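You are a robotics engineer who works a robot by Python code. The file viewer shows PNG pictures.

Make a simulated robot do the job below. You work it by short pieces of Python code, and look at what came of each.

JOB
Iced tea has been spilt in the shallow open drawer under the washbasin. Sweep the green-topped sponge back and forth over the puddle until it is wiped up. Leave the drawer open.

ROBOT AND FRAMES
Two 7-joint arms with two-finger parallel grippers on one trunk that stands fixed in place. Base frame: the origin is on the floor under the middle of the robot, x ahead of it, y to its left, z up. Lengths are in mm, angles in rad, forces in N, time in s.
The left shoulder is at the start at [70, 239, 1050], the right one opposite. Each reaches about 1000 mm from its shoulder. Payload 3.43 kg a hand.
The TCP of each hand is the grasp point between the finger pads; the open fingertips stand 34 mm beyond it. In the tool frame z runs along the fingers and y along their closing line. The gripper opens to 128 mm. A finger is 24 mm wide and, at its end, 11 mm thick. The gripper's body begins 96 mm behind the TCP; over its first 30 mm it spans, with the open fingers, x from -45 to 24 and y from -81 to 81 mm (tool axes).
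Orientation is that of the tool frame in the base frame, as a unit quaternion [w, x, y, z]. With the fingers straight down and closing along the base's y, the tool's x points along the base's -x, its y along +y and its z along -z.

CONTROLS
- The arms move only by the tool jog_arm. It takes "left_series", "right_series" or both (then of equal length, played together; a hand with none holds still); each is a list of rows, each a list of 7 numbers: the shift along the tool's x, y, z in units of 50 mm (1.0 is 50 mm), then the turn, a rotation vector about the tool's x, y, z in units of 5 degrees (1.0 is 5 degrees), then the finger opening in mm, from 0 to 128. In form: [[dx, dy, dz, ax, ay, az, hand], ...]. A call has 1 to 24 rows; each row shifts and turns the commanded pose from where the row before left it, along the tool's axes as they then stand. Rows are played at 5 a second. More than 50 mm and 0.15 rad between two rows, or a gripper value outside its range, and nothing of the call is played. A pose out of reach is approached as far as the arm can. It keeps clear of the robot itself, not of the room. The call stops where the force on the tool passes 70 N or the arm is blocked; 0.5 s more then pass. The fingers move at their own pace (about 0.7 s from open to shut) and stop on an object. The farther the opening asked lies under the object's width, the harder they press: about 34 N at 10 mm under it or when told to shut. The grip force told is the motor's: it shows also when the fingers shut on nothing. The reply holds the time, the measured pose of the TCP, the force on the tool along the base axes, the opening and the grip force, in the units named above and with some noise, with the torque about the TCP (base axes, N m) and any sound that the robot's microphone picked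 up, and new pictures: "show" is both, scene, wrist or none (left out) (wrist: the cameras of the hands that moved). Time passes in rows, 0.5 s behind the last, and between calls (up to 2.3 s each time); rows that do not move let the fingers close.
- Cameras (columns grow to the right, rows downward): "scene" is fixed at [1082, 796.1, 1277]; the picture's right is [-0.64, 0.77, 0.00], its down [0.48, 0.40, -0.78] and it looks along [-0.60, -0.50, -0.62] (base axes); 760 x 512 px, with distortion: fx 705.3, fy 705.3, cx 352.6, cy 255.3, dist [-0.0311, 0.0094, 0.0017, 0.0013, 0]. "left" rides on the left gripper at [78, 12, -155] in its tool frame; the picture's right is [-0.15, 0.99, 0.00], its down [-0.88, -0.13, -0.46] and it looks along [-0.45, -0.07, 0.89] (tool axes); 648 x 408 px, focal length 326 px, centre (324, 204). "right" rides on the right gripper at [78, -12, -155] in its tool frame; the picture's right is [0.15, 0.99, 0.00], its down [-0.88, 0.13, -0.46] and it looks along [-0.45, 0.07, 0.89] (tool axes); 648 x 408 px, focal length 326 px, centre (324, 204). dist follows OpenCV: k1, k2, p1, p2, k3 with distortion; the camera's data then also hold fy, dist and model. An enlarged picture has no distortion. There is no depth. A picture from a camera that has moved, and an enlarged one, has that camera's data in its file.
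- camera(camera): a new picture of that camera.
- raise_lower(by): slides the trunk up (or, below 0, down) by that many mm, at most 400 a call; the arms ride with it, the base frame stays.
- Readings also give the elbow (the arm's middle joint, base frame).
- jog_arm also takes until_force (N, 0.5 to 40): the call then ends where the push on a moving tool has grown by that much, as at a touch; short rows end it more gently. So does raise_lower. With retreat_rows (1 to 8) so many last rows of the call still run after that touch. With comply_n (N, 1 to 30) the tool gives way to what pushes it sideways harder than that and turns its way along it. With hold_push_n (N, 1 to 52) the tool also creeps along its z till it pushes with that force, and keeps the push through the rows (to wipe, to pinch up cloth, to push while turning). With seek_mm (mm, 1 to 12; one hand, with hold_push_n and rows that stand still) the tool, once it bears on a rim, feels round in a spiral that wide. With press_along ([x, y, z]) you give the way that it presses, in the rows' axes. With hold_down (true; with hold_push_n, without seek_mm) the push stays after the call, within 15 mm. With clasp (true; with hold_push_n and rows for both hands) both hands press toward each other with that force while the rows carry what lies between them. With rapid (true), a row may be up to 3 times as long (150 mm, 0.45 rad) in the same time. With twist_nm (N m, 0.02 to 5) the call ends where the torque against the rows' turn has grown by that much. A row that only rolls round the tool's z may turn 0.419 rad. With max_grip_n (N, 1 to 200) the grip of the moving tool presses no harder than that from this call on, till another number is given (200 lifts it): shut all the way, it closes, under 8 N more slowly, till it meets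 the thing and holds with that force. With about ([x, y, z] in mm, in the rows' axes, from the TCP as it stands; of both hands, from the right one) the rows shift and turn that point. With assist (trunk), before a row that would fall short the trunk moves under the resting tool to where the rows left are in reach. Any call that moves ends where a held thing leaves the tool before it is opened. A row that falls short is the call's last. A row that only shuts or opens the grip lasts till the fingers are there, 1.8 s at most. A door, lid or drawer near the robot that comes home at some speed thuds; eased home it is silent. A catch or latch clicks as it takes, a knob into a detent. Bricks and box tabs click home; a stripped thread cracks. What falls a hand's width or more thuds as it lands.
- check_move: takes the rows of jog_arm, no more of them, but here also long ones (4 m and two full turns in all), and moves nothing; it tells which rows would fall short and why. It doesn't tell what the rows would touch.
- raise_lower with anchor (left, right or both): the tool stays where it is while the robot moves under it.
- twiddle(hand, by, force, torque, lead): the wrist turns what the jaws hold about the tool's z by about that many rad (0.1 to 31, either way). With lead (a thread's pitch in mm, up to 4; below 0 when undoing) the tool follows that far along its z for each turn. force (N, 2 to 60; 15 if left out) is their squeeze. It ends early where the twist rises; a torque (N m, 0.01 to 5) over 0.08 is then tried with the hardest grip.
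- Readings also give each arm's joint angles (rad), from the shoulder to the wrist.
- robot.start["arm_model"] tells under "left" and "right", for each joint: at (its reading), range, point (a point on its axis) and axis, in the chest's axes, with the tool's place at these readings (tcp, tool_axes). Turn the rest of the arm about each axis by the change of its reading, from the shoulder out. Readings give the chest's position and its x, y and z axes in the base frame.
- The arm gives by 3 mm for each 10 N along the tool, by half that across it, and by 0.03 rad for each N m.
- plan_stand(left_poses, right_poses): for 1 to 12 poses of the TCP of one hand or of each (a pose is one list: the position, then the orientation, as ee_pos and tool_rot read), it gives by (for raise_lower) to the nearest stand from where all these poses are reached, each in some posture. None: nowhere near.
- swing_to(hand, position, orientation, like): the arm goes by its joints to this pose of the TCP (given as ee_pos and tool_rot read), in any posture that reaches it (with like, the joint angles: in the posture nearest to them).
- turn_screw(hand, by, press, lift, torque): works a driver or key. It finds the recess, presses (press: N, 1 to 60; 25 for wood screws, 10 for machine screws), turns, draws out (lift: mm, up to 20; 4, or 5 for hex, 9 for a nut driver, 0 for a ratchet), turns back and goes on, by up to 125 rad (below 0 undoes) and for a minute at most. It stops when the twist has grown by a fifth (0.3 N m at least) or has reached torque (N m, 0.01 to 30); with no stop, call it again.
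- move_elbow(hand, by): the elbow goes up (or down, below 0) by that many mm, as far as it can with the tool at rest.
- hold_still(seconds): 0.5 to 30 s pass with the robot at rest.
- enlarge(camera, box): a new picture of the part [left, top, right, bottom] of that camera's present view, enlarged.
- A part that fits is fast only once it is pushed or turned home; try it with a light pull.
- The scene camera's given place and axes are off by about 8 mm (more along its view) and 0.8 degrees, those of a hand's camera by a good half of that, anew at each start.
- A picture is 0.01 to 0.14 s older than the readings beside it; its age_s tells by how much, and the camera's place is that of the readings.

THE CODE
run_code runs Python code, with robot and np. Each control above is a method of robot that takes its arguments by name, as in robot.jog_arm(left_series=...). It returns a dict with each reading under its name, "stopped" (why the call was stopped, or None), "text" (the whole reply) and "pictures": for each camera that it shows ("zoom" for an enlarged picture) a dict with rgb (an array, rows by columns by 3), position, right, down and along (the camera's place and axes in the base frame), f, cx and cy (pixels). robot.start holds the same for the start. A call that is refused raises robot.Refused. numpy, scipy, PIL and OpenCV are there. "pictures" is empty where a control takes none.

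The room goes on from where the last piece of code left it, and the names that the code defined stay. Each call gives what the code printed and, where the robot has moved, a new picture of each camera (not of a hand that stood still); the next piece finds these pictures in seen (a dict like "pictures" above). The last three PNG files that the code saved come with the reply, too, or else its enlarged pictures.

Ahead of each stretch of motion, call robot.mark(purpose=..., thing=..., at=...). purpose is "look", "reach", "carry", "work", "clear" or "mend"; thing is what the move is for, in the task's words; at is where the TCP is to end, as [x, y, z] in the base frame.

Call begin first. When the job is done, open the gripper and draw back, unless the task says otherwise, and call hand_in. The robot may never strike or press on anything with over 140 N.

Request:
begin()

```text
The code runs in /workdir/runs/start0.
time_s: 0.0
left_ee_pos: [440.1, 594.8, 967.5]
left_tool_rot: [-0.001, 0.0, 1.0, 0.0]
left_wrist_force: [0.1, -0.7, 0.0]
left_wrist_torque: [0.01, 0.03, 0.0]
left_gripper_width: 128.0
left_grasp_force: 0.0
left_joint angles: [1.459, 1.475, -1.007, 1.799, 1.667, -2.012, 0.344]
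left_elbow: [138.1, 667.3, 1057.7]
right_ee_pos: [678.0, 43.7, 925.4]
right_tool_rot: [-0.001, 0.0, 1.0, -0.001]
right_wrist_force: [0.1, 0.3, 0.3]
right_wrist_torque: [-0.02, 0.01, 0.02]
right_gripper_width: 127.8
right_grasp_force: 0.0
right_joint angles: [1.607, 0.061, -1.29, 1.171, -1.651, 1.845, -2.037]
right_elbow: [500.1, -235.2, 1073.7]
trunk travel left (down, up): [-530.0, 410.0]
chest position: [3.7, 3.3, 1049.2]
chest axes: [[1.0, 0.0, -0.0038], [0.0, 1.0, -0.0024], [0.0038, 0.0024, 1.0]]
at 0 s; pictures: scene, right, left
```

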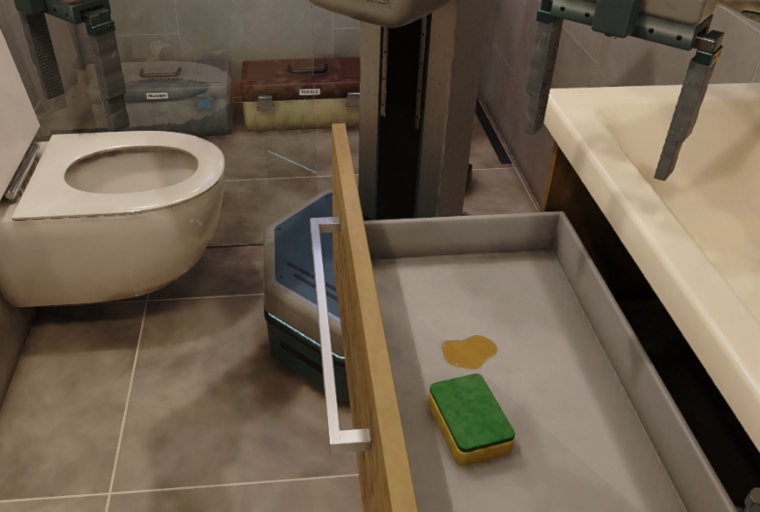

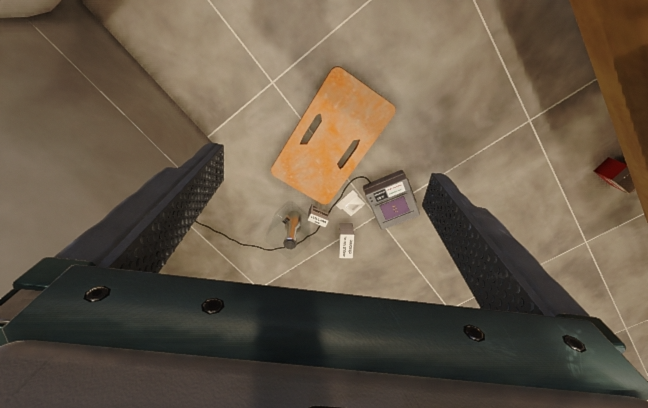

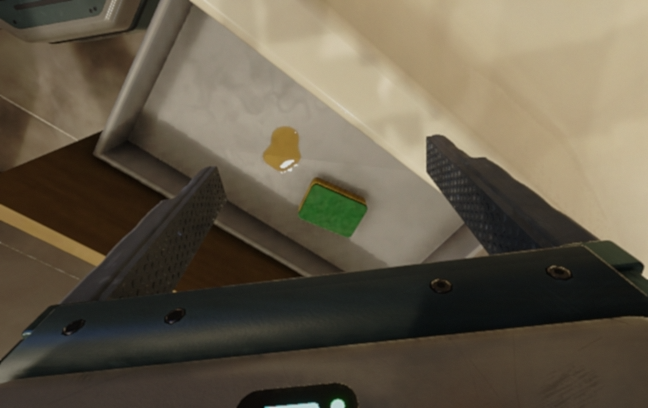

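```python
s=robot.start
print(s.keys())
for k,v in s['pictures'].items():
    print(k,{a:(b if a!='rgb' else b.shape) for a,b in v.items()})
print(s['arm_model'])
import PIL.Image as I
z1=robot.enlarge(camera='scene',box=[400,310,560,480])['pictures']['zoom']
z2=robot.enlarge(camera='left',box=[240,110,390,250])['pictures']['zoom']
for z in (z1,z2): print({a:(b if a!='rgb' else b.shape) for a,b in z.items()})
```

```text
dict_keys(['stopped', 'text', 'time_s', 'left_ee_pos', 'left_tool_rot', 'left_wrist_force', 'left_wrist_torque', 'left_gripper_width', 'left_grasp_force', 'left_joint angles', 'left_elbow', 'right_ee_pos', 'right_tool_rot', 'right_wrist_force', 'right_wrist_torque', 'right_gripper_width', 'right_grasp_force', 'right_joint angles', 'right_elbow', 'trunk travel left (down, up)', 'chest position', 'chest axes', 'pictures', 'arm_model'])
scene {'position': array([1082. ,  796.1, 1277. ]), 'right': array([-0.6414,  0.7672,  0.    ]), 'down': array([ 0.4764,  0.3982, -0.7839]), 'along': array([-0.6014, -0.5028, -0.6209]), 'f': 705.3, 'cx': 352.6, 'cy': 255.3, 'fy': 705.3, 'dist': array([-0.0311,  0.0094,  0.0017,  0.0013,  0.    ]), 'model': 'radial', 'age_s': 0.033, 'rgb': (512, 760, 3)}
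right {'position': array([ 600.8,   32. , 1081.7]), 'right': array([-0.1467,  0.9892, -0.002 ]), 'down': array([0.8807, 0.1315, 0.4551]), 'along': array([ 0.4504,  0.065 , -0.8904]), 'f': 325.7, 'cx': 324.0, 'cy': 204.0, 'age_s': 0.034, 'rgb': (408, 648, 3)}
left {'position': array([ 362.5,  605.5, 1122.5]), 'right': array([1.455e-01, 9.893e-01, 3.000e-04]), 'down': array([ 0.8816, -0.1298,  0.4539]), 'along': array([ 0.4491, -0.0658, -0.8911]), 'f': 325.7, 'cx': 324.0, 'cy': 204.0, 'age_s': 0.028, 'rgb': (408, 648, 3)}
{'left': {'at': [1.45927, 1.47445, -1.00636, 1.79943, 1.66661, -2.01219, 0.34331], 'range': [[-1.15192, 2.96706], [-0.40143, 2.56563], [-2.56563, 2.56563], [0.03491, 2.51327], [-2.86234, 2.86234], [-2.00713, 2.00713], [-3.00197, 3.00197]], 'point': [[66.0, 160.8, 1.0], [66.0, 237.0, 1.2], [78.3, 364.9, 0.1], [136.2, 660.7, 12.1], [237.3, 658.8, 61.6], [431.5, 588.8, 160.4], [431.9, 589.0, 105.4]], 'axis': [[0.0, -1.0, -0.0024], [0.1075, -0.0023, 0.9942], [-0.0957, -0.9954, 0.008], [0.4386, -0.0494, -0.8973], [-0.8486, 0.3059, -0.4316], [-0.3364, -0.9417, -0.0059], [-0.0066, -0.0039, 1.0]], 'slides': [False, False, False, False, False, False, False], 'tcp': [433.1, 589.7, -75.6], 'tool_axes': [[-1.0, -0.0001, -0.0066], [-0.0001, 1.0, 0.0039], [0.0066, 0.0039, -1.0]]}, 'right': {'at': [1.60762, 0.06178, -1.2891, 1.17164, -1.65056, 1.84394, -2.03767], 'range': [[-1.15192, 2.96706], [-0.40143, 2.56563], [-2.56563, 2.56563], [0.03491, 2.51327], [-2.86234, 2.86234], [-2.00713, 2.00713], [-3.00197, 3.00197]], 'point': [[66.0, -165.8, 0.2], [66.0, -241.9, 0.0], [194.2, -249.9, 5.2], [494.8, -237.1, 26.6], [570.7, -158.6, 53.9], [669.5, 38.0, 117.1], [669.9, 38.2, 62.1]], 'axis': [[0.0, -1.0, -0.0024], [0.0407, 0.0024, -0.9992], [0.9973, -0.0618, 0.0405], [-0.0562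, -0.2797, 0.9585], [0.4317, 0.8588, 0.2759], [-0.8929, 0.4502, -0.0042], [0.0066, 0.0038, -1.0]], 'slides': [False, False, False, False, False, False, False], 'tcp': [671.1, 38.8, -118.9], 'tool_axes': [[-1.0, 0.0002, -0.0066], [0.0002, 1.0, 0.0038], [0.0066, 0.0038, -1.0]]}}
{'position': array([1082. ,  796.1, 1277. ]), 'right': array([-0.6414,  0.7672,  0.    ]), 'down': array([ 0.4764,  0.3982, -0.7839]), 'along': array([-0.6014, -0.5028, -0.6209]), 'f': 2111.2, 'cx': -2.4, 'cy': -163.7, 'age_s': 0.033, 'rgb': (511, 760, 3)}
{'position': array([ 362.5,  605.5, 1122.5]), 'right': array([1.455e-01, 9.893e-01, 3.000e-04]), 'down': array([ 0.8816, -0.1298,  0.4539]), 'along': array([ 0.4491, -0.0658, -0.8911]), 'f': 949.2, 'cx': 350.2, 'cy': 273.9, 'age_s': 0.028, 'rgb': (408, 648, 3)}
at 0 s; pictures: 002_zoom.png, 003_zoom.png
```

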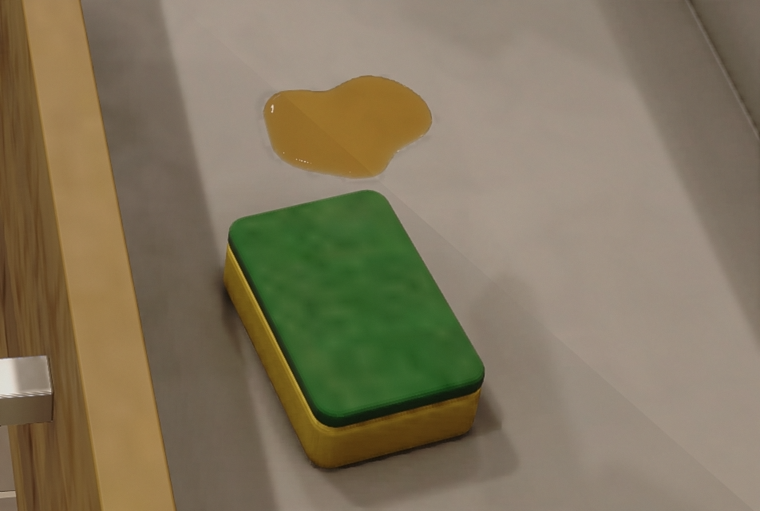

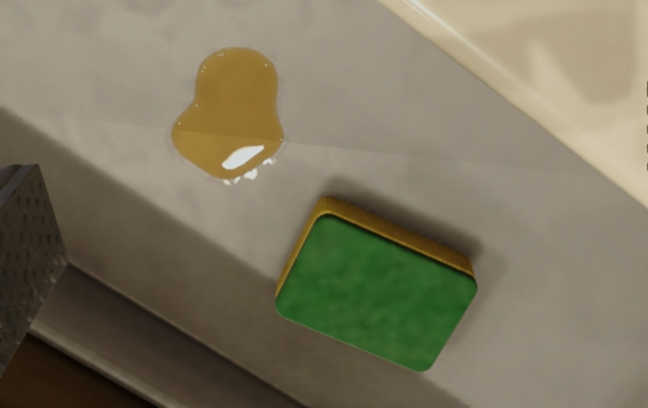

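```python
import cv2
from scipy.spatial.transform import Rotation as R
np.set_printoptions(precision=1,suppress=True)
def ray(c,u,v):
    if 'dist' in c:
        K=np.array([[c['f'],0,c['cx']],[0,c.get('fy',c['f']),c['cy']],[0,0,1]])
        x,y=cv2.undistortPoints(np.array([[[u,v]]],float),K,np.array(c['dist'],float))[0,0]
    else: x,y=(u-c['cx'])/c['f'],(v-c['cy'])/c['f']
    d=c['right']*x+c['down']*y+c['along']
    return np.array(c['position'],float),d/np.linalg.norm(d)
def tri(*rs):
    A=sum(np.eye(3)-np.outer(d,d) for p,d in rs); b=sum((np.eye(3)-np.outer(d,d))@p for p,d in rs)
    X=np.linalg.solve(A,b)
    return X,[round(float(np.linalg.norm(np.cross(X-p,d))),1) for p,d in rs]
def atz(c,u,v,z):
    p,d=ray(c,u,v); return p+d*(z-p[2])/d[2]
def proj(c,X):
    d=np.array(X)-c['position']; return np.array([c['cx']+c['f']*(d@c['right'])/(d@c['along']),c['cy']+c['f']*(d@c['down'])/(d@c['along'])])
S=s['pictures']['scene'];L=s['pictures']['left']
P=[]
for a,b in [((226,223),(272,308)),((380,186),(322,209)),((489,378),(481,281)),((323,426),(430,376))]:
    X,e=tri(ray(z1,*a),ray(z2,*b));print(X,e);P.append(X)
P=np.array(P);print(P.mean(0),[np.linalg.norm(P[i]-P[i-1]) for i in range(4)])
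print('puddle',tri(ray(z1,347,124),ray(z2,230,118)))
I.fromarray(S['rgb']).resize((1520,1024),I.LANCZOS).save('s.png')
I.fromarray(L['rgb']).resize((1296,816),I.LANCZOS).save('l.png')
```

```text
[611.5 521.  660.6] [4.3, 4.3]
[556.9 557.  660.2] [5.4, 5.4]
[610.8 635.9 662.3] [5.9, 5.9]
[667.2 602.1 663.9] [5.5, 5.5]
[611.6 579.  661.8] [np.float64(98.4182674224559), np.float64(65.37904758040632), np.float64(95.61625926154224), np.float64(65.71376537315834)]
puddle (array([509.8, 514.4, 629.1]), [4.4, 4.4])
at 0 s; pictures: s.png, l.png
```

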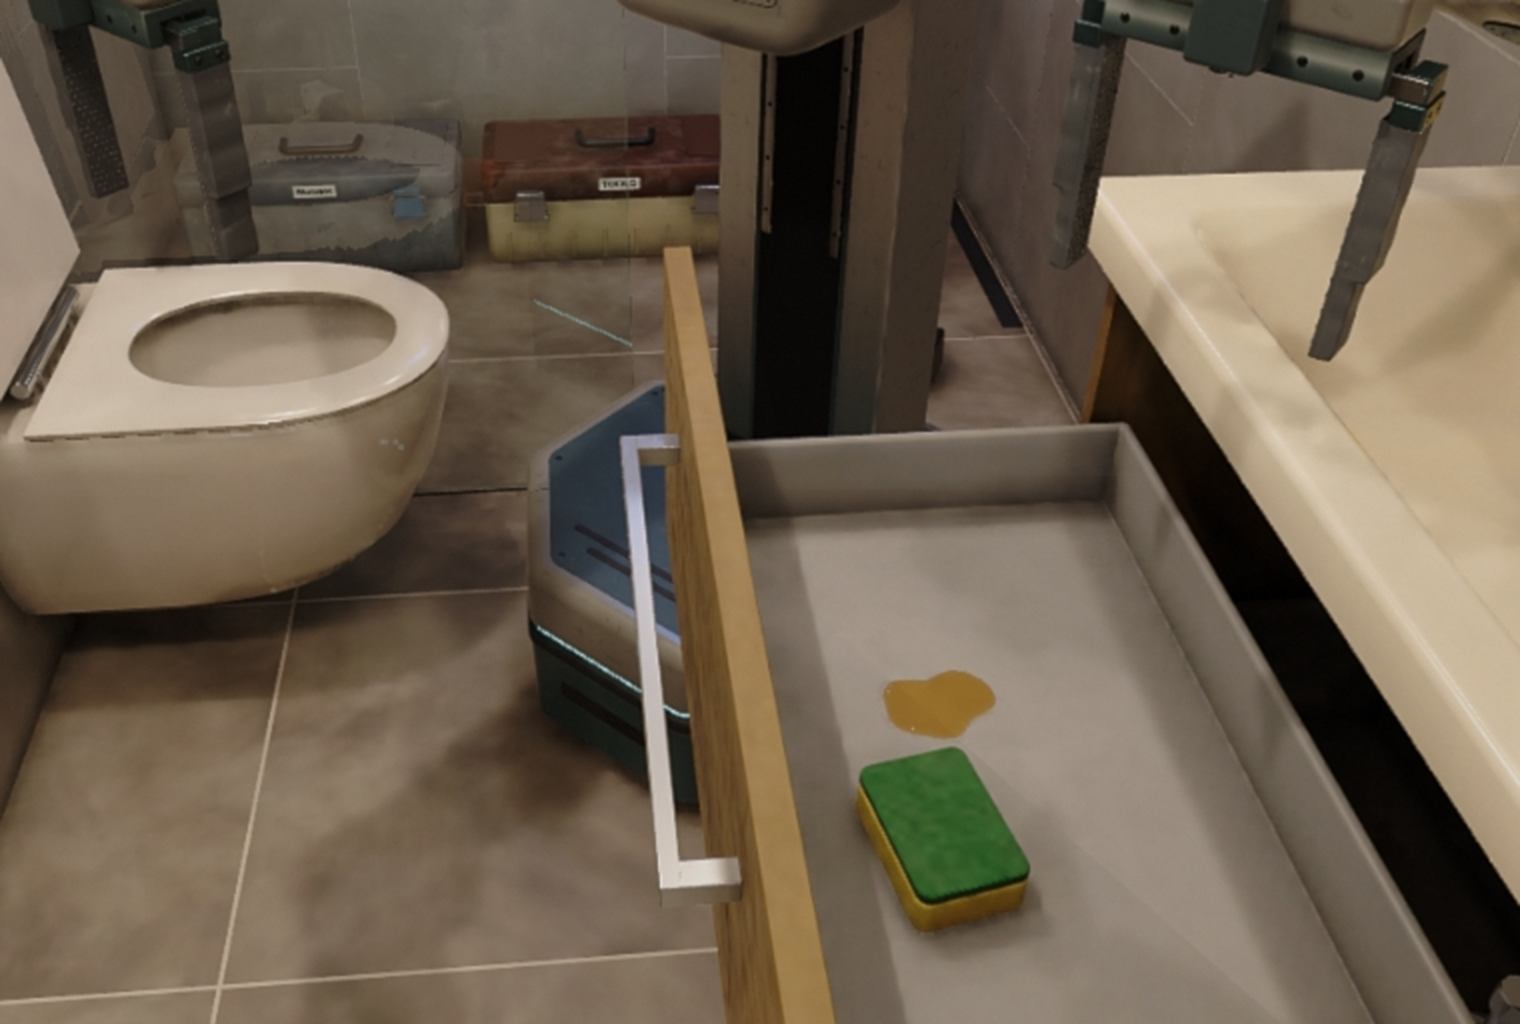

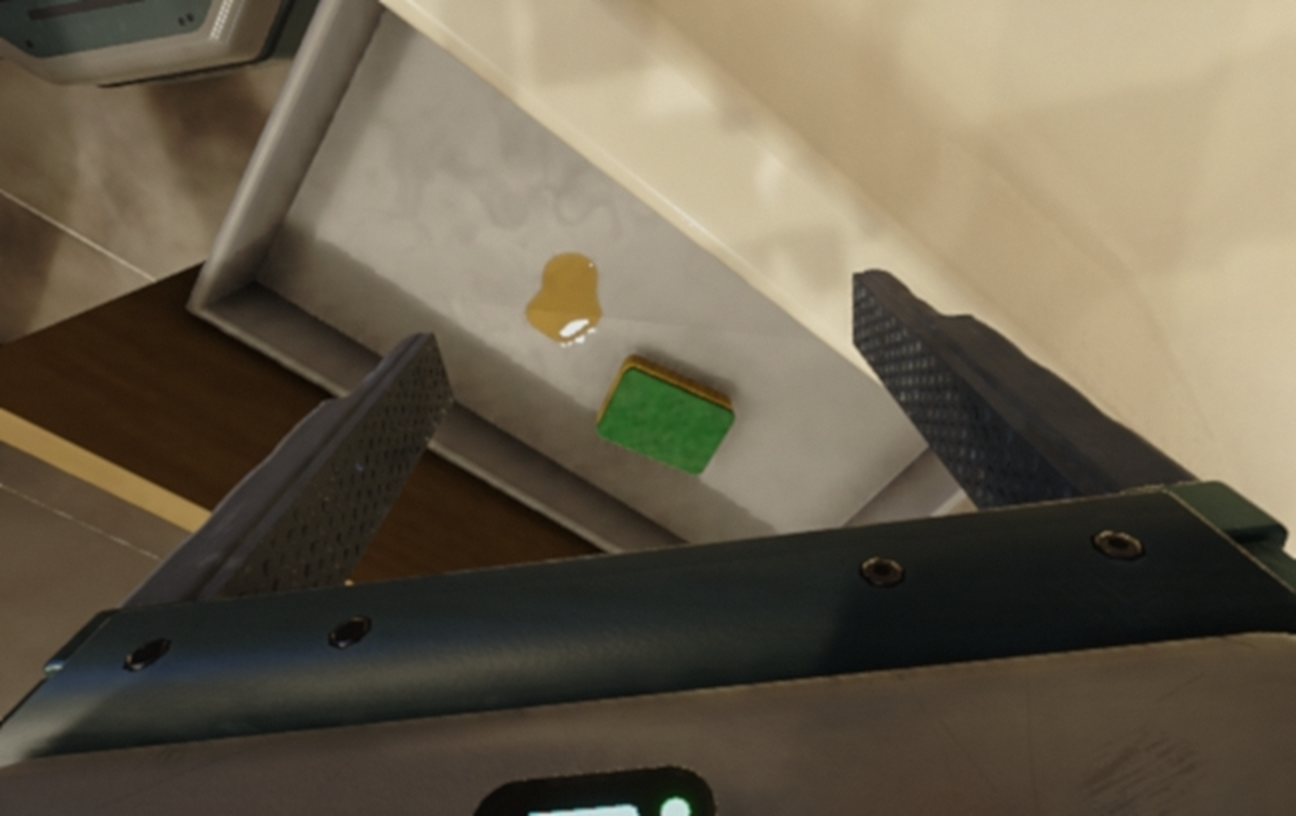

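```python
def line3(c1,a1,b1,c2,a2,b2):
    p,d1=ray(c2,*a2);_,d2=ray(c2,*b2);n=np.cross(d1,d2)
    out=[]
    for q in (a1,b1):
        o,d=ray(c1,*q);out.append(o+d*((p-o)@n)/(d@n))
    return np.array(out)
h=lambda *a:tuple(x/2 for x in a)
front=line3(S,h(689,249),h(834,1020),L,h(0,408),h(208,514));print('front top inner',front)
basin=line3(S,h(1100,178),h(1520,770),L,h(415,0),h(850,345));print('basin top',basin)
basin2=line3(S,h(1090,250),h(1520,900),L,h(382,3),h(850,360));print('basin low',basin2)
for nm,uv in [('floor back corner',(1107,500)),('floor back',(1370,1020)),('floor side',(748,518))]: print(nm,atz(S,*h(*uv),630))
for nm,uv in [('floor front corner',(257,281)),('floor front',(685,541)),('floor side',(385,12)),('far side',(845,524)),('far side',(928,450))]: print(nm,atz(L,*h(*uv),630))
print('side top',line3(S,h(730,443),h(1125,426),L,h(200,305),h(335,0)))
def outline(c,z):
    hsv=cv2.cvtColor(c['rgb'],cv2.COLOR_RGB2HSV)
    m=((hsv[...,0]>12)&(hsv[...,0]<28)&(hsv[...,1]>110)).astype(np.uint8)
    cs,_=cv2.findContours(m,cv2.RETR_EXTERNAL,cv2.CHAIN_APPROX_NONE)
    return [np.array([atz(c,*p[0],z) for p in k]) for k in cs if cv2.contourArea(k)>300]
u=front[1]-front[0];u[2]=0;u/=np.linalg.norm(u);v=np.array([-u[1],u[0],0]);print(u*100,np.degrees(np.arctan2(u[1],u[0])))
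uvz=lambda X:np.array(X)@np.array([u,v,[0,0,1]]).T
for c in (z1,z2):
    for o in outline(c,630):
        print(o.mean(0),uvz(o).min(0),uvz(o).max(0))
print('sponge',uvz(P),uvz(P.mean(0)));print('front',uvz(front));print('basin',uvz(basin),uvz(basin2))
print(uvz(atz(L,*h(257,281),630)),uvz(atz(L,*h(685,541),630)),uvz(atz(S,*h(1107,500),630)),uvz(atz(S,*h(1370,1020),630)),uvz(atz(L,*h(845,524),630)))
print('tcp',uvz(s['left_ee_pos']),'sh',uvz([70,239,1050]),'el',uvz(s['left_elbow']),'rtcp',uvz(s['right_ee_pos']))
```

```text
front top inner [[445.  249.5 833.5]
 [849.6 658.5 845.8]]
basin top [[227.2 431.3 861.2]
 [607.2 805.3 866.9]]
basin low [[264.9 449.7 828. ]
 [636.9 824.9 833.9]]
floor back corner [252.8 494.1 630. ]
floor back [558.6 800.2 630. ]
floor side [441.9 301.9 630. ]
floor front corner [457.9 286.7 630. ]
floor front [755.7 583.2 630. ]
floor side [301.1 442.5 630. ]
far side [757.7 733.3 630. ]
far side [687.4 806.2 630. ]
side top [[449.5 290.1 696.5]
 [243.7 491.9 691.5]]
[70.3 71.1  0. ] 45.314430554178344
[627.2 577.5 630. ] [781.3 -71.6 630. ] [888.4  15.1 630. ]
[511.1 509.3 630. ] [694.4 -38.2 630. ] [751.6  32.2 630. ]
[646.4 466.4 630. ] [ 631.8 -161.6  630. ] [ 899.7 -105.8  630. ]
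[662.6 385.7 630. ] [ 700.7 -239.5  630. ] [ 792.5 -180.   630. ]
[591.1 579.8 630. ] [792.  -71.8 630. ] [894.3  16.1 630. ]
[506.3 519.9 630. ] [698.5 -29.9 630. ] [756.3  41.8 630. ]
sponge [[800.5 -68.4 660.6]
 [787.6  -4.3 660.2]
 [881.7  12.9 662.3]
 [897.3 -51.  663.9]] [841.7 -27.7 661.8]
front [[ 490.4 -140.9  833.5]
 [1065.6 -140.9  845.8]]
basin [[466.5 141.8 861.2]
 [999.6 134.6 866.9]] [[ 506.   127.9  828. ]
 [1034.4  127.2  833.9]]
[ 525.8 -124.   630. ] [ 946.1 -127.1  630. ] [529.1 167.7 630. ] [961.8 165.6 630. ] [1054.2  -23.   630. ]
tcp [732.4 105.4 967.5] sh [ 219.1  118.3 1050. ] el [ 571.5  371.1 1057.7] rtcp [ 507.8 -451.3  925.4]
at 0 s; pictures: none, as the robot has not moved
```

```python
def rot(r,hand='left'):
    q=r[hand+'_tool_rot'];return R.from_quat([q[1],q[2],q[3],q[0]])
Rd=R.from_quat([0,1,0,0])
def down(yaw): return R.from_euler('z',yaw,degrees=True)*Rd
def rows_from(p,Rc,poses):
    rows=[];p=np.array(p,float)
    for q,Rn,g in poses:
        d=Rc.inv().apply(np.array(q)-p)/50; a=np.degrees((Rc.inv()*Rn).as_rotvec())/5
        rows.append([*map(float,d),*map(float,a),float(g)]);p=np.array(q,float);Rc=Rn
    return rows
ease=lambda t:0.5-0.5*np.cos(np.pi*np.clip(t,0,1))
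def slerp(a,b,t): return a*R.from_rotvec((a.inv()*b).as_rotvec()*t)
p0=np.array(s['left_ee_pos']);R0=rot(s);Rg=down(55.6)
p1=np.array([610,581,800.]);c1=np.array([560,585,967.]);c2=np.array([610,581,940.])
N=14;poses=[]
for i in range(1,N+1):
    t=ease(i/N);q=(1-t)**3*p0+3*t*(1-t)**2*c1+3*t*t*(1-t)*c2+t**3*p1
    poses.append((q,slerp(R0,Rg,ease(i/(N-2))),128-32*t));print(uvz(q))
rows=rows_from(p0,R0,poses)
print(np.round(np.array(rows),2))
ext=poses+[(np.array([610,581,672.]),Rg,96),(np.array([470,475,672.]),down(45),60),(np.array([550,555,672.]),down(45),60)]
print(robot.check_move(left_series=rows_from(p0,R0,ext))['text'])
robot.enlarge(camera='scene',box=[500,0,760,200]);
```

```text
[735.3 101.9 967.5]
[743.5  92.1 967.2]
[756.1  77.1 966.3]
[771.4  59.  963.8]
[787.5  39.7 958.7]
[802.9  21.4 949.8]
[816.2   5.6 936.1]
[826.6  -6.8 917.1]
[834.  -15.6 893.7]
[838.5 -20.9 867.6]
[840.9 -23.7 841.9]
[841.8 -24.8 820. ]
[842.  -25.1 805.2]
[842.  -25.1 800. ]
[[ -0.1  -0.    0.    0.   -0.   -0.2 127.6]
 [ -0.3  -0.    0.    0.   -0.   -0.6 126.4]
 [ -0.4  -0.1   0.    0.   -0.   -0.9 124.5]
 [ -0.5  -0.1   0.1   0.   -0.   -1.1 122. ]
 [ -0.5  -0.2   0.1   0.   -0.   -1.3 118.9]
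 [ -0.4  -0.2   0.2   0.   -0.   -1.4 115.6]
 [ -0.3  -0.2   0.3   0.   -0.   -1.4 112. ]
 [ -0.2  -0.2   0.4   0.   -0.   -1.3 108.4]
 [ -0.2  -0.2   0.5   0.   -0.   -1.1 105.1]
 [ -0.1  -0.1   0.5   0.   -0.   -0.9 102. ]
 [ -0.   -0.1   0.5   0.   -0.   -0.6  99.5]
 [ -0.   -0.    0.4   0.   -0.   -0.2  97.6]
 [ -0.   -0.    0.3   0.    0.    0.   96.4]
 [ -0.   -0.    0.1   0.    0.    0.   96. ]]
every row is in reach
at 0 s; pictures: scene, 005_zoom.png
```

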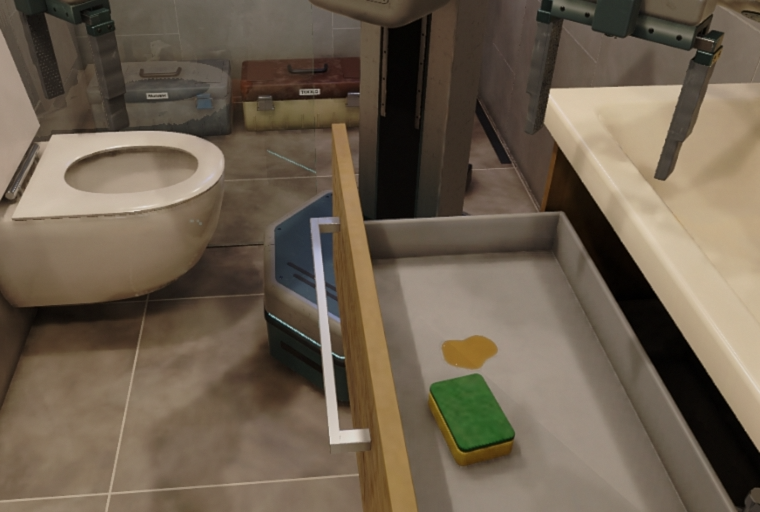

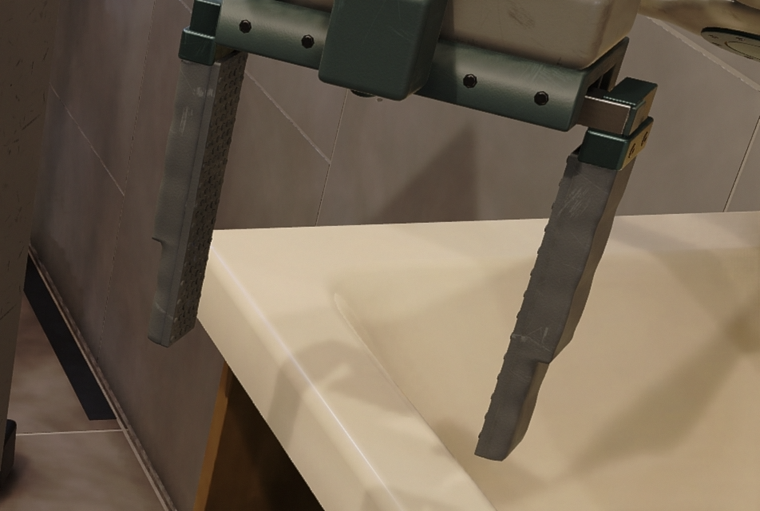

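```python
robot.mark(purpose='reach',thing='green-topped sponge',at=[610,581,673])
r=robot.jog_arm(left_series=rows,show='both');print(r['text'])
L2=r['pictures']['left'];S2=r['pictures']['scene']
```

```text
time_s: 4.3
left_ee_pos: [610.9, 579.1, 801.8]
left_tool_rot: [0.0, -0.467, 0.884, 0.0]
left_wrist_force: [-0.9, 0.8, 0.0]
left_wrist_torque: [0.0, 0.0, -0.02]
left_gripper_width: 98.1
left_grasp_force: 0.0
left_joint angles: [1.346, 1.148, -1.253, 1.388, 1.459, -1.66, 1.189]
left_elbow: [271.8, 617.8, 1015.6]
right_ee_pos: [678.1, 43.9, 925.5]
right_tool_rot: [-0.001, 0.0, 1.0, -0.001]
right_wrist_force: [-0.9, -0.3, -0.2]
right_wrist_torque: [0.0, 0.01, -0.01]
right_gripper_width: 127.8
right_grasp_force: 0.0
right_joint angles: [1.607, 0.061, -1.29, 1.171, -1.649, 1.845, -2.037]
right_elbow: [500.0, -234.9, 1075.5]
left joints allow a turn about the tool's z of: [4.189, -1.745]
trunk travel left (down, up): [-530.0, 410.0]
chest position: [3.7, 2.0, 1049.8]
chest axes: [[1.0, 0.0, -0.0044], [0.0, 1.0, -0.0022], [0.0044, 0.0022, 1.0]]
at 4 s; pictures: scene, left
```

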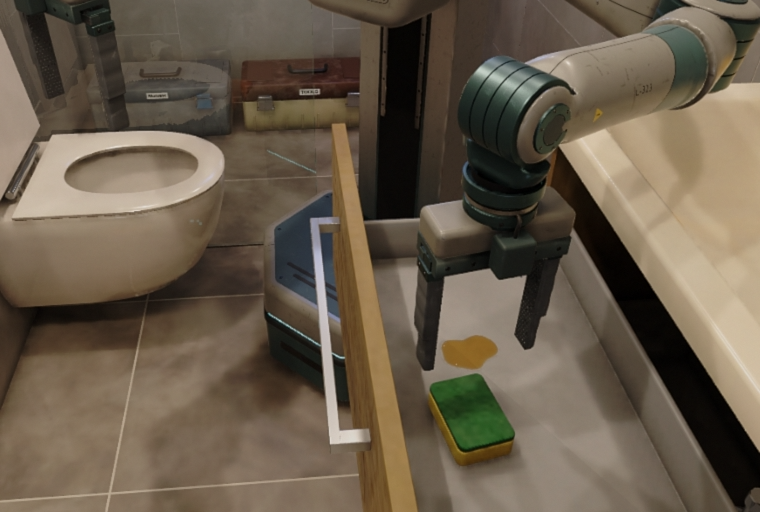

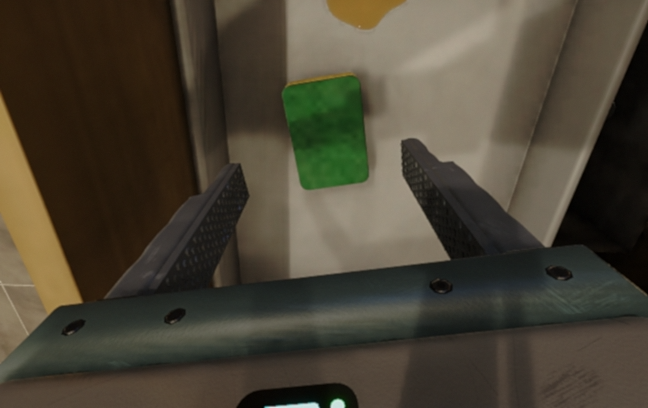

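```python
z3=robot.enlarge(camera='left',box=[240,50,410,210])['pictures']['zoom']
def green(c,z):
    hsv=cv2.cvtColor(c['rgb'],cv2.COLOR_RGB2HSV)
    m=((hsv[...,0]>42)&(hsv[...,0]<75)&(hsv[...,1]>110)&(hsv[...,2]>35)).astype(np.uint8)
    cs,_=cv2.findContours(m,cv2.RETR_EXTERNAL,cv2.CHAIN_APPROX_NONE);k=max(cs,key=cv2.contourArea)
    o=np.array([atz(c,*p[0],z) for p in k]);(x,y),(a,b),t=cv2.minAreaRect(o[:,:2].astype(np.float32));return np.array([x,y,a,b,t])
for z in (650,655,660,665,670): print(z,green(z2,z),green(z3,z),green(z1,z))
M=s['arm_model']['left']
def fk(q,rd=r):
    T=np.eye(4);pts=[];axs=[]
    for i in range(7):
        p=np.array(M['point'][i]);a=np.array(M['axis'][i]);a=a/np.linalg.norm(a)
        pts.append(T[:3,:3]@p+T[:3,3]);axs.append(T[:3,:3]@a)
        Q=R.from_rotvec(a*(q[i]-M['at'][i])).as_matrix();E=np.eye(4);E[:3,:3]=Q;E[:3,3]=p-Q@p;T=T@E
    C=np.array(rd['chest axes']).T;c=np.array(rd['chest position'])
    return C@(T[:3,:3]@M['tcp']+T[:3,3])+c,R.from_matrix(C@T[:3,:3]@np.array(M['tool_axes']).T),np.array(pts)@C.T+c,np.array(axs)@C.T
def ik(q,p,Rt):
    q=np.array(q,float)
    for _ in range(200):
        t,Rc,pts,axs=fk(q);J=np.vstack([np.cross(axs,(t-pts)/1000).T,axs.T]);e=np.r_[(p-t)/1000,(Rt*Rc.inv()).as_rotvec()]
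        q+=0.1*np.linalg.pinv(J)@e
    return q
q=ik(s['left_joint angles'],p1,Rg);print(list(np.round(q,2)),fk(q)[2][3])
q=r['left_joint angles']
for p,y in (([610,581,672],55),([470,475,672],45),([550,555,672],45)):
    q=ik(q,np.array(p),down(y));print(list(np.round(q,2)),uvz(fk(q)[2][3:6]))
```

```text
650 [617.  582.6  99.8  68.6  56.2] [611.7 585.5 103.   70.9  56. ] [603.9 568.9  97.4  66.8  56.5]
655 [614.3 582.8  98.7  67.9  56.2] [610.8 584.4 101.4  69.7  56. ] [607.7 570.7  96.6  66.2  56.5]
660 [611.6 583.   97.7  67.1  56.2] [609.9 583.4  99.7  68.5  56. ] [611.5 572.5  95.8  65.7  56.5]
665 [608.9 583.3  96.6  66.4  56.2] [609.  582.3  98.   67.4  56. ] [615.3 574.4  95.   65.2  56.5]
670 [606.2 583.5  95.6  65.7  56.2] [608.1 581.3  96.3  66.2  56. ] [619.1 576.2  94.3  64.6  56.5]
[np.float64(1.27), np.float64(1.13), np.float64(-1.15), np.float64(1.35), np.float64(1.41), np.float64(-1.69), np.float64(1.16)] [ 275.1  613.1 1001.1]
[np.float64(1.15), np.float64(1.1), np.float64(-1.31), np.float64(1.28), np.float64(1.42), np.float64(-1.41), np.float64(1.13)] [[625.9 228.3 966.8]
 [712.8 160.2 944.7]
 [842.  -25.1 908. ]]
[np.float64(1.05), np.float64(1.33), np.float64(-1.35), np.float64(1.96), np.float64(1.34), np.float64(-1.35), np.float64(1.43)] [[593.5 319.7 988.6]
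 [638.7 221.3 957.9]
 [668.2  -0.1 908. ]]
[np.float64(1.1), np.float64(1.23), np.float64(-1.32), np.float64(1.56), np.float64(1.42), np.float64(-1.37), np.float64(1.12)] [[609.8 282.  978.7]
 [684.2 201.6 952.7]
 [781.3  -0.7 908. ]]
at 4 s; pictures: 009_zoom.png
```

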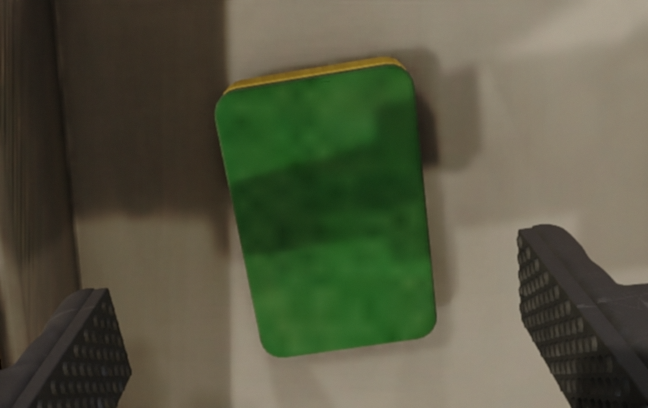

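```python
robot.mark(purpose='reach',thing='green-topped sponge',at=[609,582,676])
r=robot.move_elbow(hand='left',by=55);print(r['left_elbow'],r['left_ee_pos'],r['stopped'])
def go(r,p,Rn,g0,g1,N,tail=0,**k):
    a=np.array(r['left_ee_pos']);Ra=rot(r);p=np.array(p,float)
    ps=[(a+(p-a)*ease(i/N),slerp(Ra,Rn,ease(i/N)),g0+(g1-g0)*ease(i/N)) for i in range(1,N+1+tail)]
    return robot.jog_arm(left_series=rows_from(a,Ra,ps),**k)
Rg=down(56)
r=go(r,[609,582,676],Rg,96,96,7,show='both');print(r['text'])
```

```text
[270.5, 619.0, 1063.4] [611.3, 579.2, 802.0] None
time_s: 7.7
left_ee_pos: [610.0, 580.4, 685.2]
left_tool_rot: [0.001, -0.467, 0.884, 0.0]
left_wrist_force: [-3.9, 0.6, 22.1]
left_wrist_torque: [0.0, 0.22, -0.36]
left_gripper_width: 97.8
left_grasp_force: 0.1
left_joint angles: [1.456, 1.117, -1.761, 1.311, 1.597, -1.272, 1.166]
left_elbow: [286.8, 608.5, 1020.4]
right_ee_pos: [677.1, 43.0, 925.7]
right_tool_rot: [-0.001, 0.0, 1.0, -0.001]
right_wrist_force: [-0.2, 0.2, 0.8]
right_wrist_torque: [0.02, 0.01, 0.01]
right_gripper_width: 127.8
right_grasp_force: 0.0
right_joint angles: [1.609, 0.059, -1.297, 1.166, -1.648, 1.84, -2.04]
right_elbow: [500.2, -235.5, 1074.5]
left joints allow a turn about the tool's z of: [4.014, -1.745]
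trunk travel left (down, up): [-530.0, 410.0]
chest position: [1.9, -0.2, 1050.8]
chest axes: [[1.0, 0.0002, -0.0022], [-0.0002, 1.0, -0.0004], [0.0022, 0.0004, 1.0]]
at 8 s; pictures: scene, left
```

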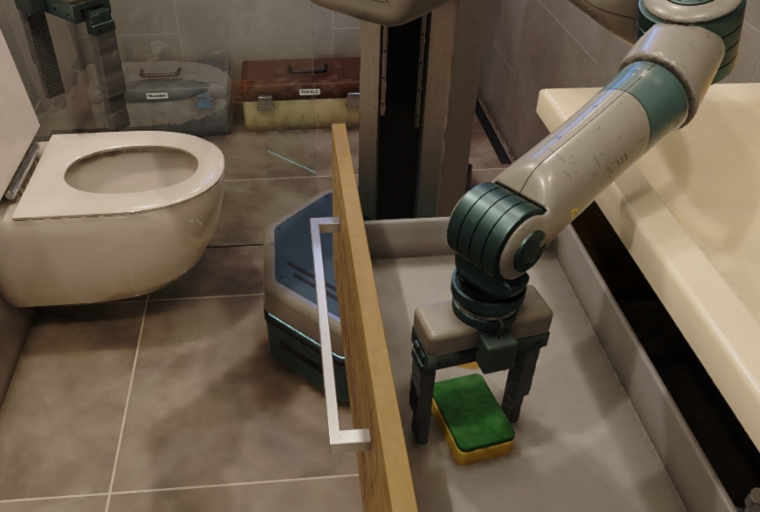

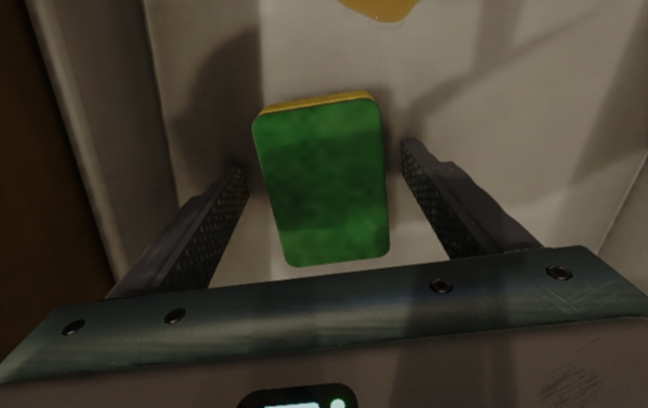

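```python
L3=r['pictures']['left']
for z in (655,660,665,670,675,680,685): print(z,green(z2,z),green(z3,z),green(L3,z))
z4=robot.enlarge(camera='scene',box=[390,350,560,480])['pictures']['zoom']
z5=robot.enlarge(camera='left',box=[190,70,470,280])['pictures']['zoom']
z6=robot.enlarge(camera='scene',box=[340,130,660,400])['pictures']['zoom']
t=np.array(r['left_ee_pos'])
for y in (-49,49):
    for x in (-12,12): print(proj(z5,t+rot(r).apply([x,y,34])),proj(z4,t+rot(r).apply([x,y,34])))
```

```text
655 [614.3 582.8  98.7  67.9  56.2] [610.8 584.4 101.4  69.7  56. ] [613.4 586.9 106.   73.5  56. ]
660 [611.6 583.   97.7  67.1  56.2] [609.9 583.4  99.7  68.5  56. ] [611.9 585.2 103.1  71.5  56. ]
665 [608.9 583.3  96.6  66.4  56.2] [609.  582.3  98.   67.4  56. ] [610.3 583.4 100.3  69.5  56. ]
670 [606.2 583.5  95.6  65.7  56.2] [608.1 581.3  96.3  66.2  56. ] [608.7 581.7  97.4  67.5  56. ]
675 [603.5 583.8  94.5  65.   56.2] [607.2 580.3  94.6  65.1  56. ] [607.1 579.9  94.5  65.5  56. ]
680 [600.8 584.   93.4  64.2  56.2] [606.3 579.2  92.9  63.9  56. ] [605.6 578.2  91.6  63.5  56. ]
685 [598.1 584.3  92.4  63.5  56.2] [605.5 578.2  91.2  62.7  56. ] [604.  576.4  88.7  61.5  56. ]
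[171.2 267.2] [238.4 337.1]
[152.5 200.8] [207.4 270. ]
[466.2 227.8] [561.8 259.9]
[463.3 157. ] [524.3 196.4]
at 8 s; pictures: 013_zoom.png, 014_zoom.png, 015_zoom.png
```

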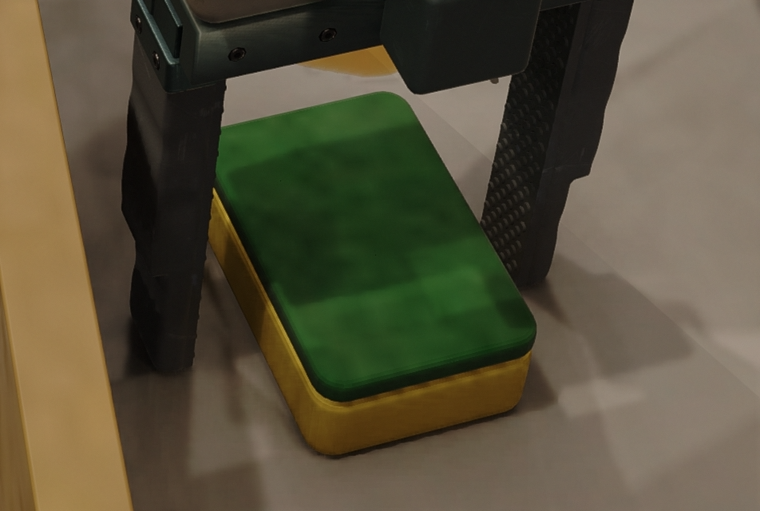

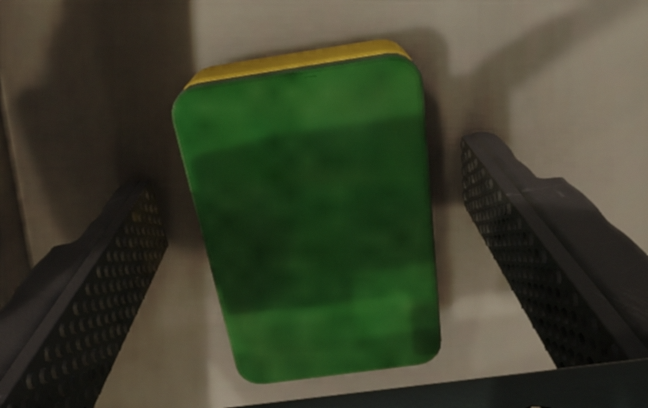

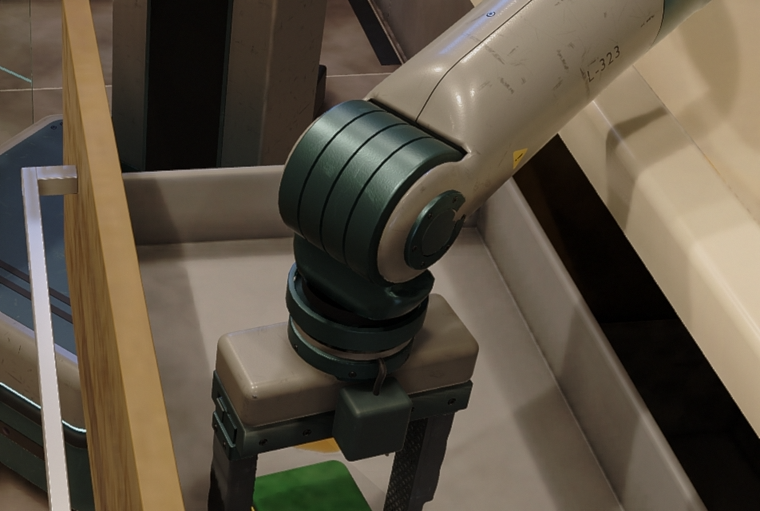

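```python
robot.mark(purpose='mend',thing='green-topped sponge',at=[607,579,695])
r=go(r,np.array(r['left_ee_pos'])+[-3,-1.5,13],rot(r),96,90,3,show='wrist');print(r['text'])
for c in (z2,L2,L3):
    for o in outline(c,650):
        if np.linalg.norm(o.mean(0)[:2]-[510,520])<50: print(o.mean(0),uvz(o).min(0),uvz(o).max(0))
```

```text
time_s: 8.9
left_ee_pos: [604.6, 581.5, 689.9]
left_tool_rot: [-0.001, -0.469, 0.883, 0.0]
left_wrist_force: [-0.1, 0.5, 0.2]
left_wrist_torque: [0.03, 0.0, 0.04]
left_gripper_width: 91.5
left_grasp_force: 0.0
left_joint angles: [1.464, 1.138, -1.756, 1.346, 1.588, -1.283, 1.185]
left_elbow: [277.8, 612.8, 1023.6]
right_ee_pos: [678.0, 43.0, 925.5]
right_tool_rot: [-0.001, 0.0, 1.0, -0.001]
right_wrist_force: [-0.1, 0.0, -0.1]
right_wrist_torque: [0.03, 0.0, 0.02]
right_gripper_width: 127.8
right_grasp_force: 0.1
right_joint angles: [1.611, 0.061, -1.295, 1.173, -1.646, 1.841, -2.035]
right_elbow: [501.1, -234.1, 1076.1]
left joints allow a turn about the tool's z of: [4.189, -1.745]
trunk travel left (down, up): [-530.0, 410.0]
chest position: [4.0, 2.4, 1051.0]
chest axes: [[1.0, 0.0, -0.0045], [0.0, 1.0, -0.0021], [0.0045, 0.0021, 1.0]]
[500.4 523.4 650. ] [697.9 -21.8 650. ] [753.4  46.9 650. ]
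[519.1 528.  650. ] [733.2 -28.1 650. ] [754.   34.1 650. ]
[527. 531. 650.] [744.5 -21.5 650. ] [754.2  17.9 650. ]
at 9 s; pictures: scene, left
```

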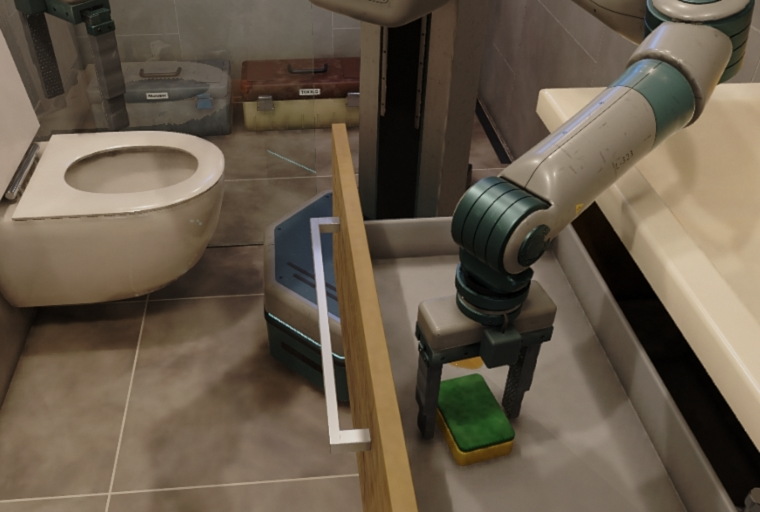

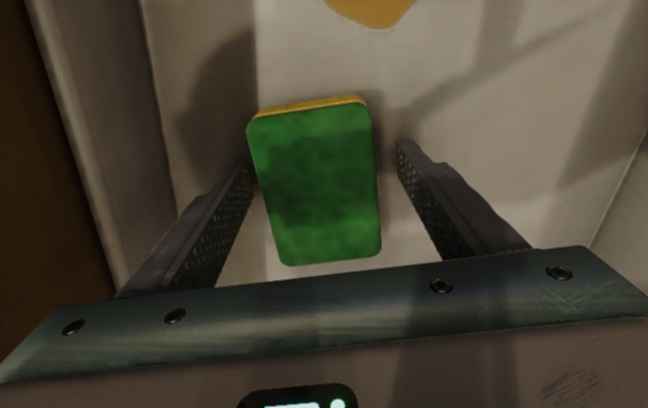

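```python
robot.mark(purpose='reach',thing='green-topped sponge',at=[606,579,694])
a=np.array(r['left_ee_pos']);Ra=rot(r);pg=np.array([606,579,694.])
ps=[((a+pg)/2,Ra,82),(pg,Ra,72),(pg,Ra,52),(pg,Ra,52)]
r=robot.jog_arm(left_series=rows_from(a,Ra,ps),max_grip_n=28,show='both');print(r['text'])
print(green(r['pictures']['left'],678))
```

```text
time_s: 10.6
left_ee_pos: [606.2, 577.8, 693.8]
left_tool_rot: [0.0, -0.469, 0.883, 0.001]
left_wrist_force: [-0.2, 0.1, 0.2]
left_mean force: [-0.08, 0.15, 0.26]
left_wrist_torque: [-0.03, -0.03, 0.0]
left_gripper_width: 53.7
left_grasp_force: 5.1
left_joint angles: [1.471, 1.138, -1.751, 1.353, 1.585, -1.293, 1.194]
left_elbow: [277.6, 615.8, 1025.9]
right_ee_pos: [678.1, 43.0, 925.3]
right_tool_rot: [-0.001, 0.0, 1.0, -0.001]
right_wrist_force: [0.0, -0.2, -0.3]
right_mean force: [0.49, -0.22, -0.11]
right_wrist_torque: [0.05, -0.02, 0.0]
right_gripper_width: 127.8
right_grasp_force: 0.0
right_joint angles: [1.611, 0.061, -1.295, 1.173, -1.646, 1.841, -2.037]
right_elbow: [501.1, -234.1, 1076.1]
left joints allow a turn about the tool's z of: [4.189, -1.745]
trunk travel left (down, up): [-530.0, 410.0]
chest position: [4.0, 2.5, 1051.1]
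chest axes: [[1.0, 0.0, -0.0045], [0.0, 1.0, -0.0022], [0.0045, 0.0022, 1.0]]
[606.7 579.4  95.1  63.2  56.2]
at 11 s; pictures: scene, left
```

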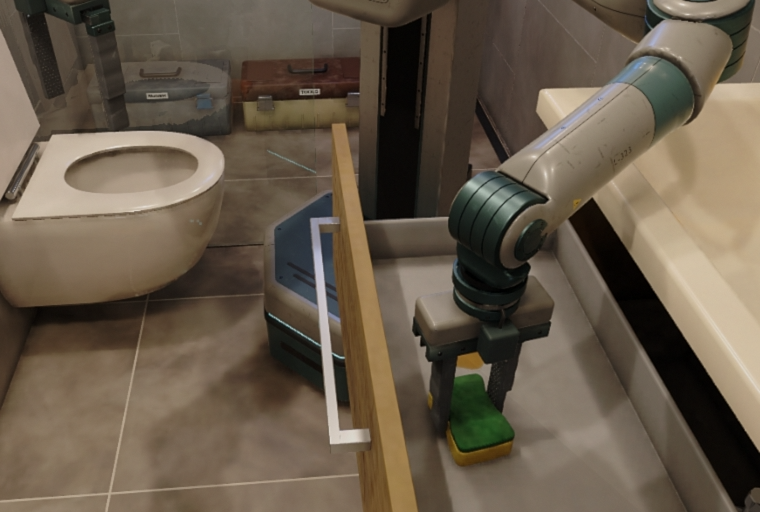

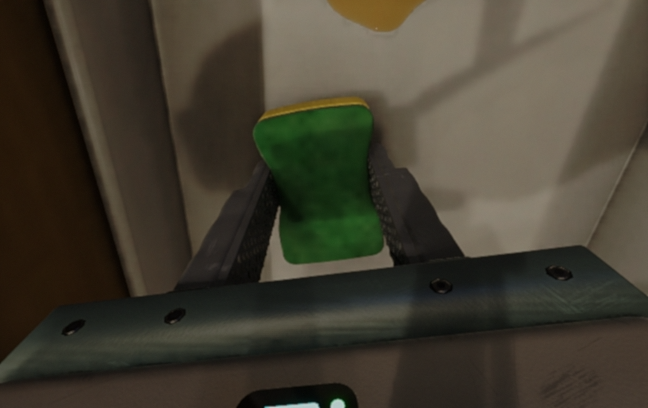

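```python
W=lambda a,b,z:a*u+b*v+np.array([0,0,z])
G=42
pst=W(795,6,694)
robot.mark(purpose='carry',thing='green-topped sponge',at=pst.tolist())
ps=[(pg,Ra,G)]
N=6
for i in range(1,N+1):
    t=i/N;ps.append((pg+(pst-pg)*ease(t)+[0,0,14*np.sin(np.pi*t)],Ra,G))
r=robot.jog_arm(left_series=rows_from(pg,Ra,ps),show='both');print(r['text']);print(uvz(r['left_ee_pos']))
```

```text
time_s: 12.8
left_ee_pos: [554.4, 569.1, 693.1]
left_tool_rot: [0.0, -0.469, 0.883, 0.0]
left_wrist_force: [0.1, -0.9, 2.2]
left_wrist_torque: [0.01, -0.04, -0.02]
left_gripper_width: 44.2
left_grasp_force: 6.8
left_joint angles: [1.504, 1.251, -1.798, 1.562, 1.548, -1.276, 1.293]
left_elbow: [231.1, 635.3, 1030.3]
right_ee_pos: [678.1, 42.9, 925.3]
right_tool_rot: [-0.001, 0.0, 1.0, -0.001]
right_wrist_force: [0.1, 0.3, 0.0]
right_wrist_torque: [0.02, 0.04, -0.05]
right_gripper_width: 127.8
right_grasp_force: 0.2
right_joint angles: [1.614, 0.061, -1.293, 1.169, -1.644, 1.843, -2.037]
right_elbow: [497.1, -233.5, 1075.0]
left joints allow a turn about the tool's z of: [4.189, -1.571]
trunk travel left (down, up): [-530.0, 410.0]
chest position: [5.1, 2.5, 1048.0]
chest axes: [[1.0, -0.0001, -0.0042], [0.0, 1.0, -0.0021], [0.0042, 0.0021, 1.0]]
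[794.5   6.  693.1]
at 13 s; pictures: scene, left
```

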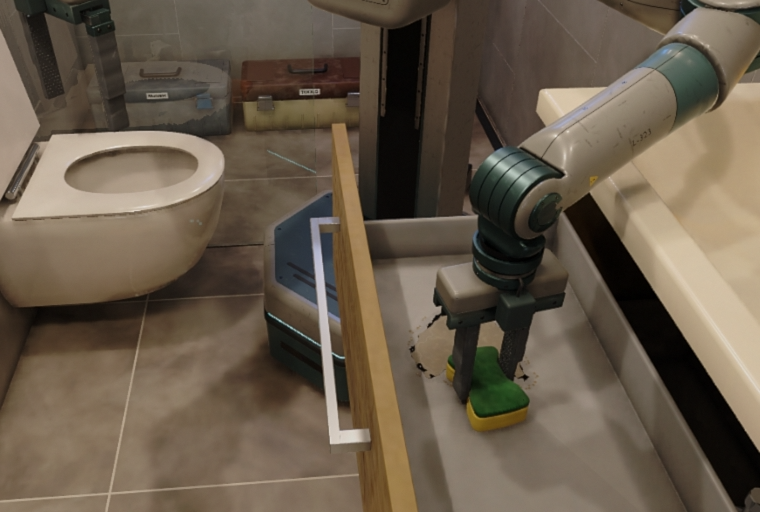

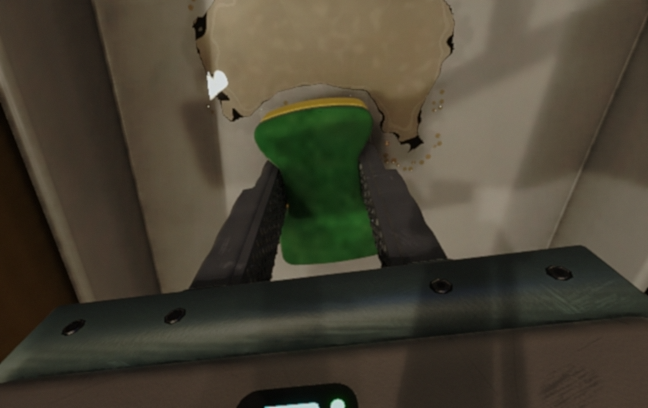

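```python
L4=r['pictures']['left']
for uv in [(193,5),(195,50),(210,105),(232,122),(400,170),(438,140),(445,95),(455,40),(452,2)]: print(uv,uvz(atz(L4,*uv,650)))
za=robot.enlarge(camera='scene',box=[390,290,570,440])['pictures']['zoom']
zb=robot.enlarge(camera='left',box=[160,0,490,205])['pictures']['zoom']
```

```text
(193, 5) [703.8 -65.9 650. ]
(195, 50) [725.  -67.8 650. ]
(210, 105) [754.2 -63.2 650. ]
(232, 122) [763.7 -51.1 650. ]
(400, 170) [790.4  54.6 650. ]
(438, 140) [769.9  75.1 650. ]
(445, 95) [743.2  73.9 650. ]
(455, 40) [714.7  73.4 650. ]
(452, 2) [697.4  68.  650. ]
at 16 s; pictures: 022_zoom.png, 023_zoom.png
```

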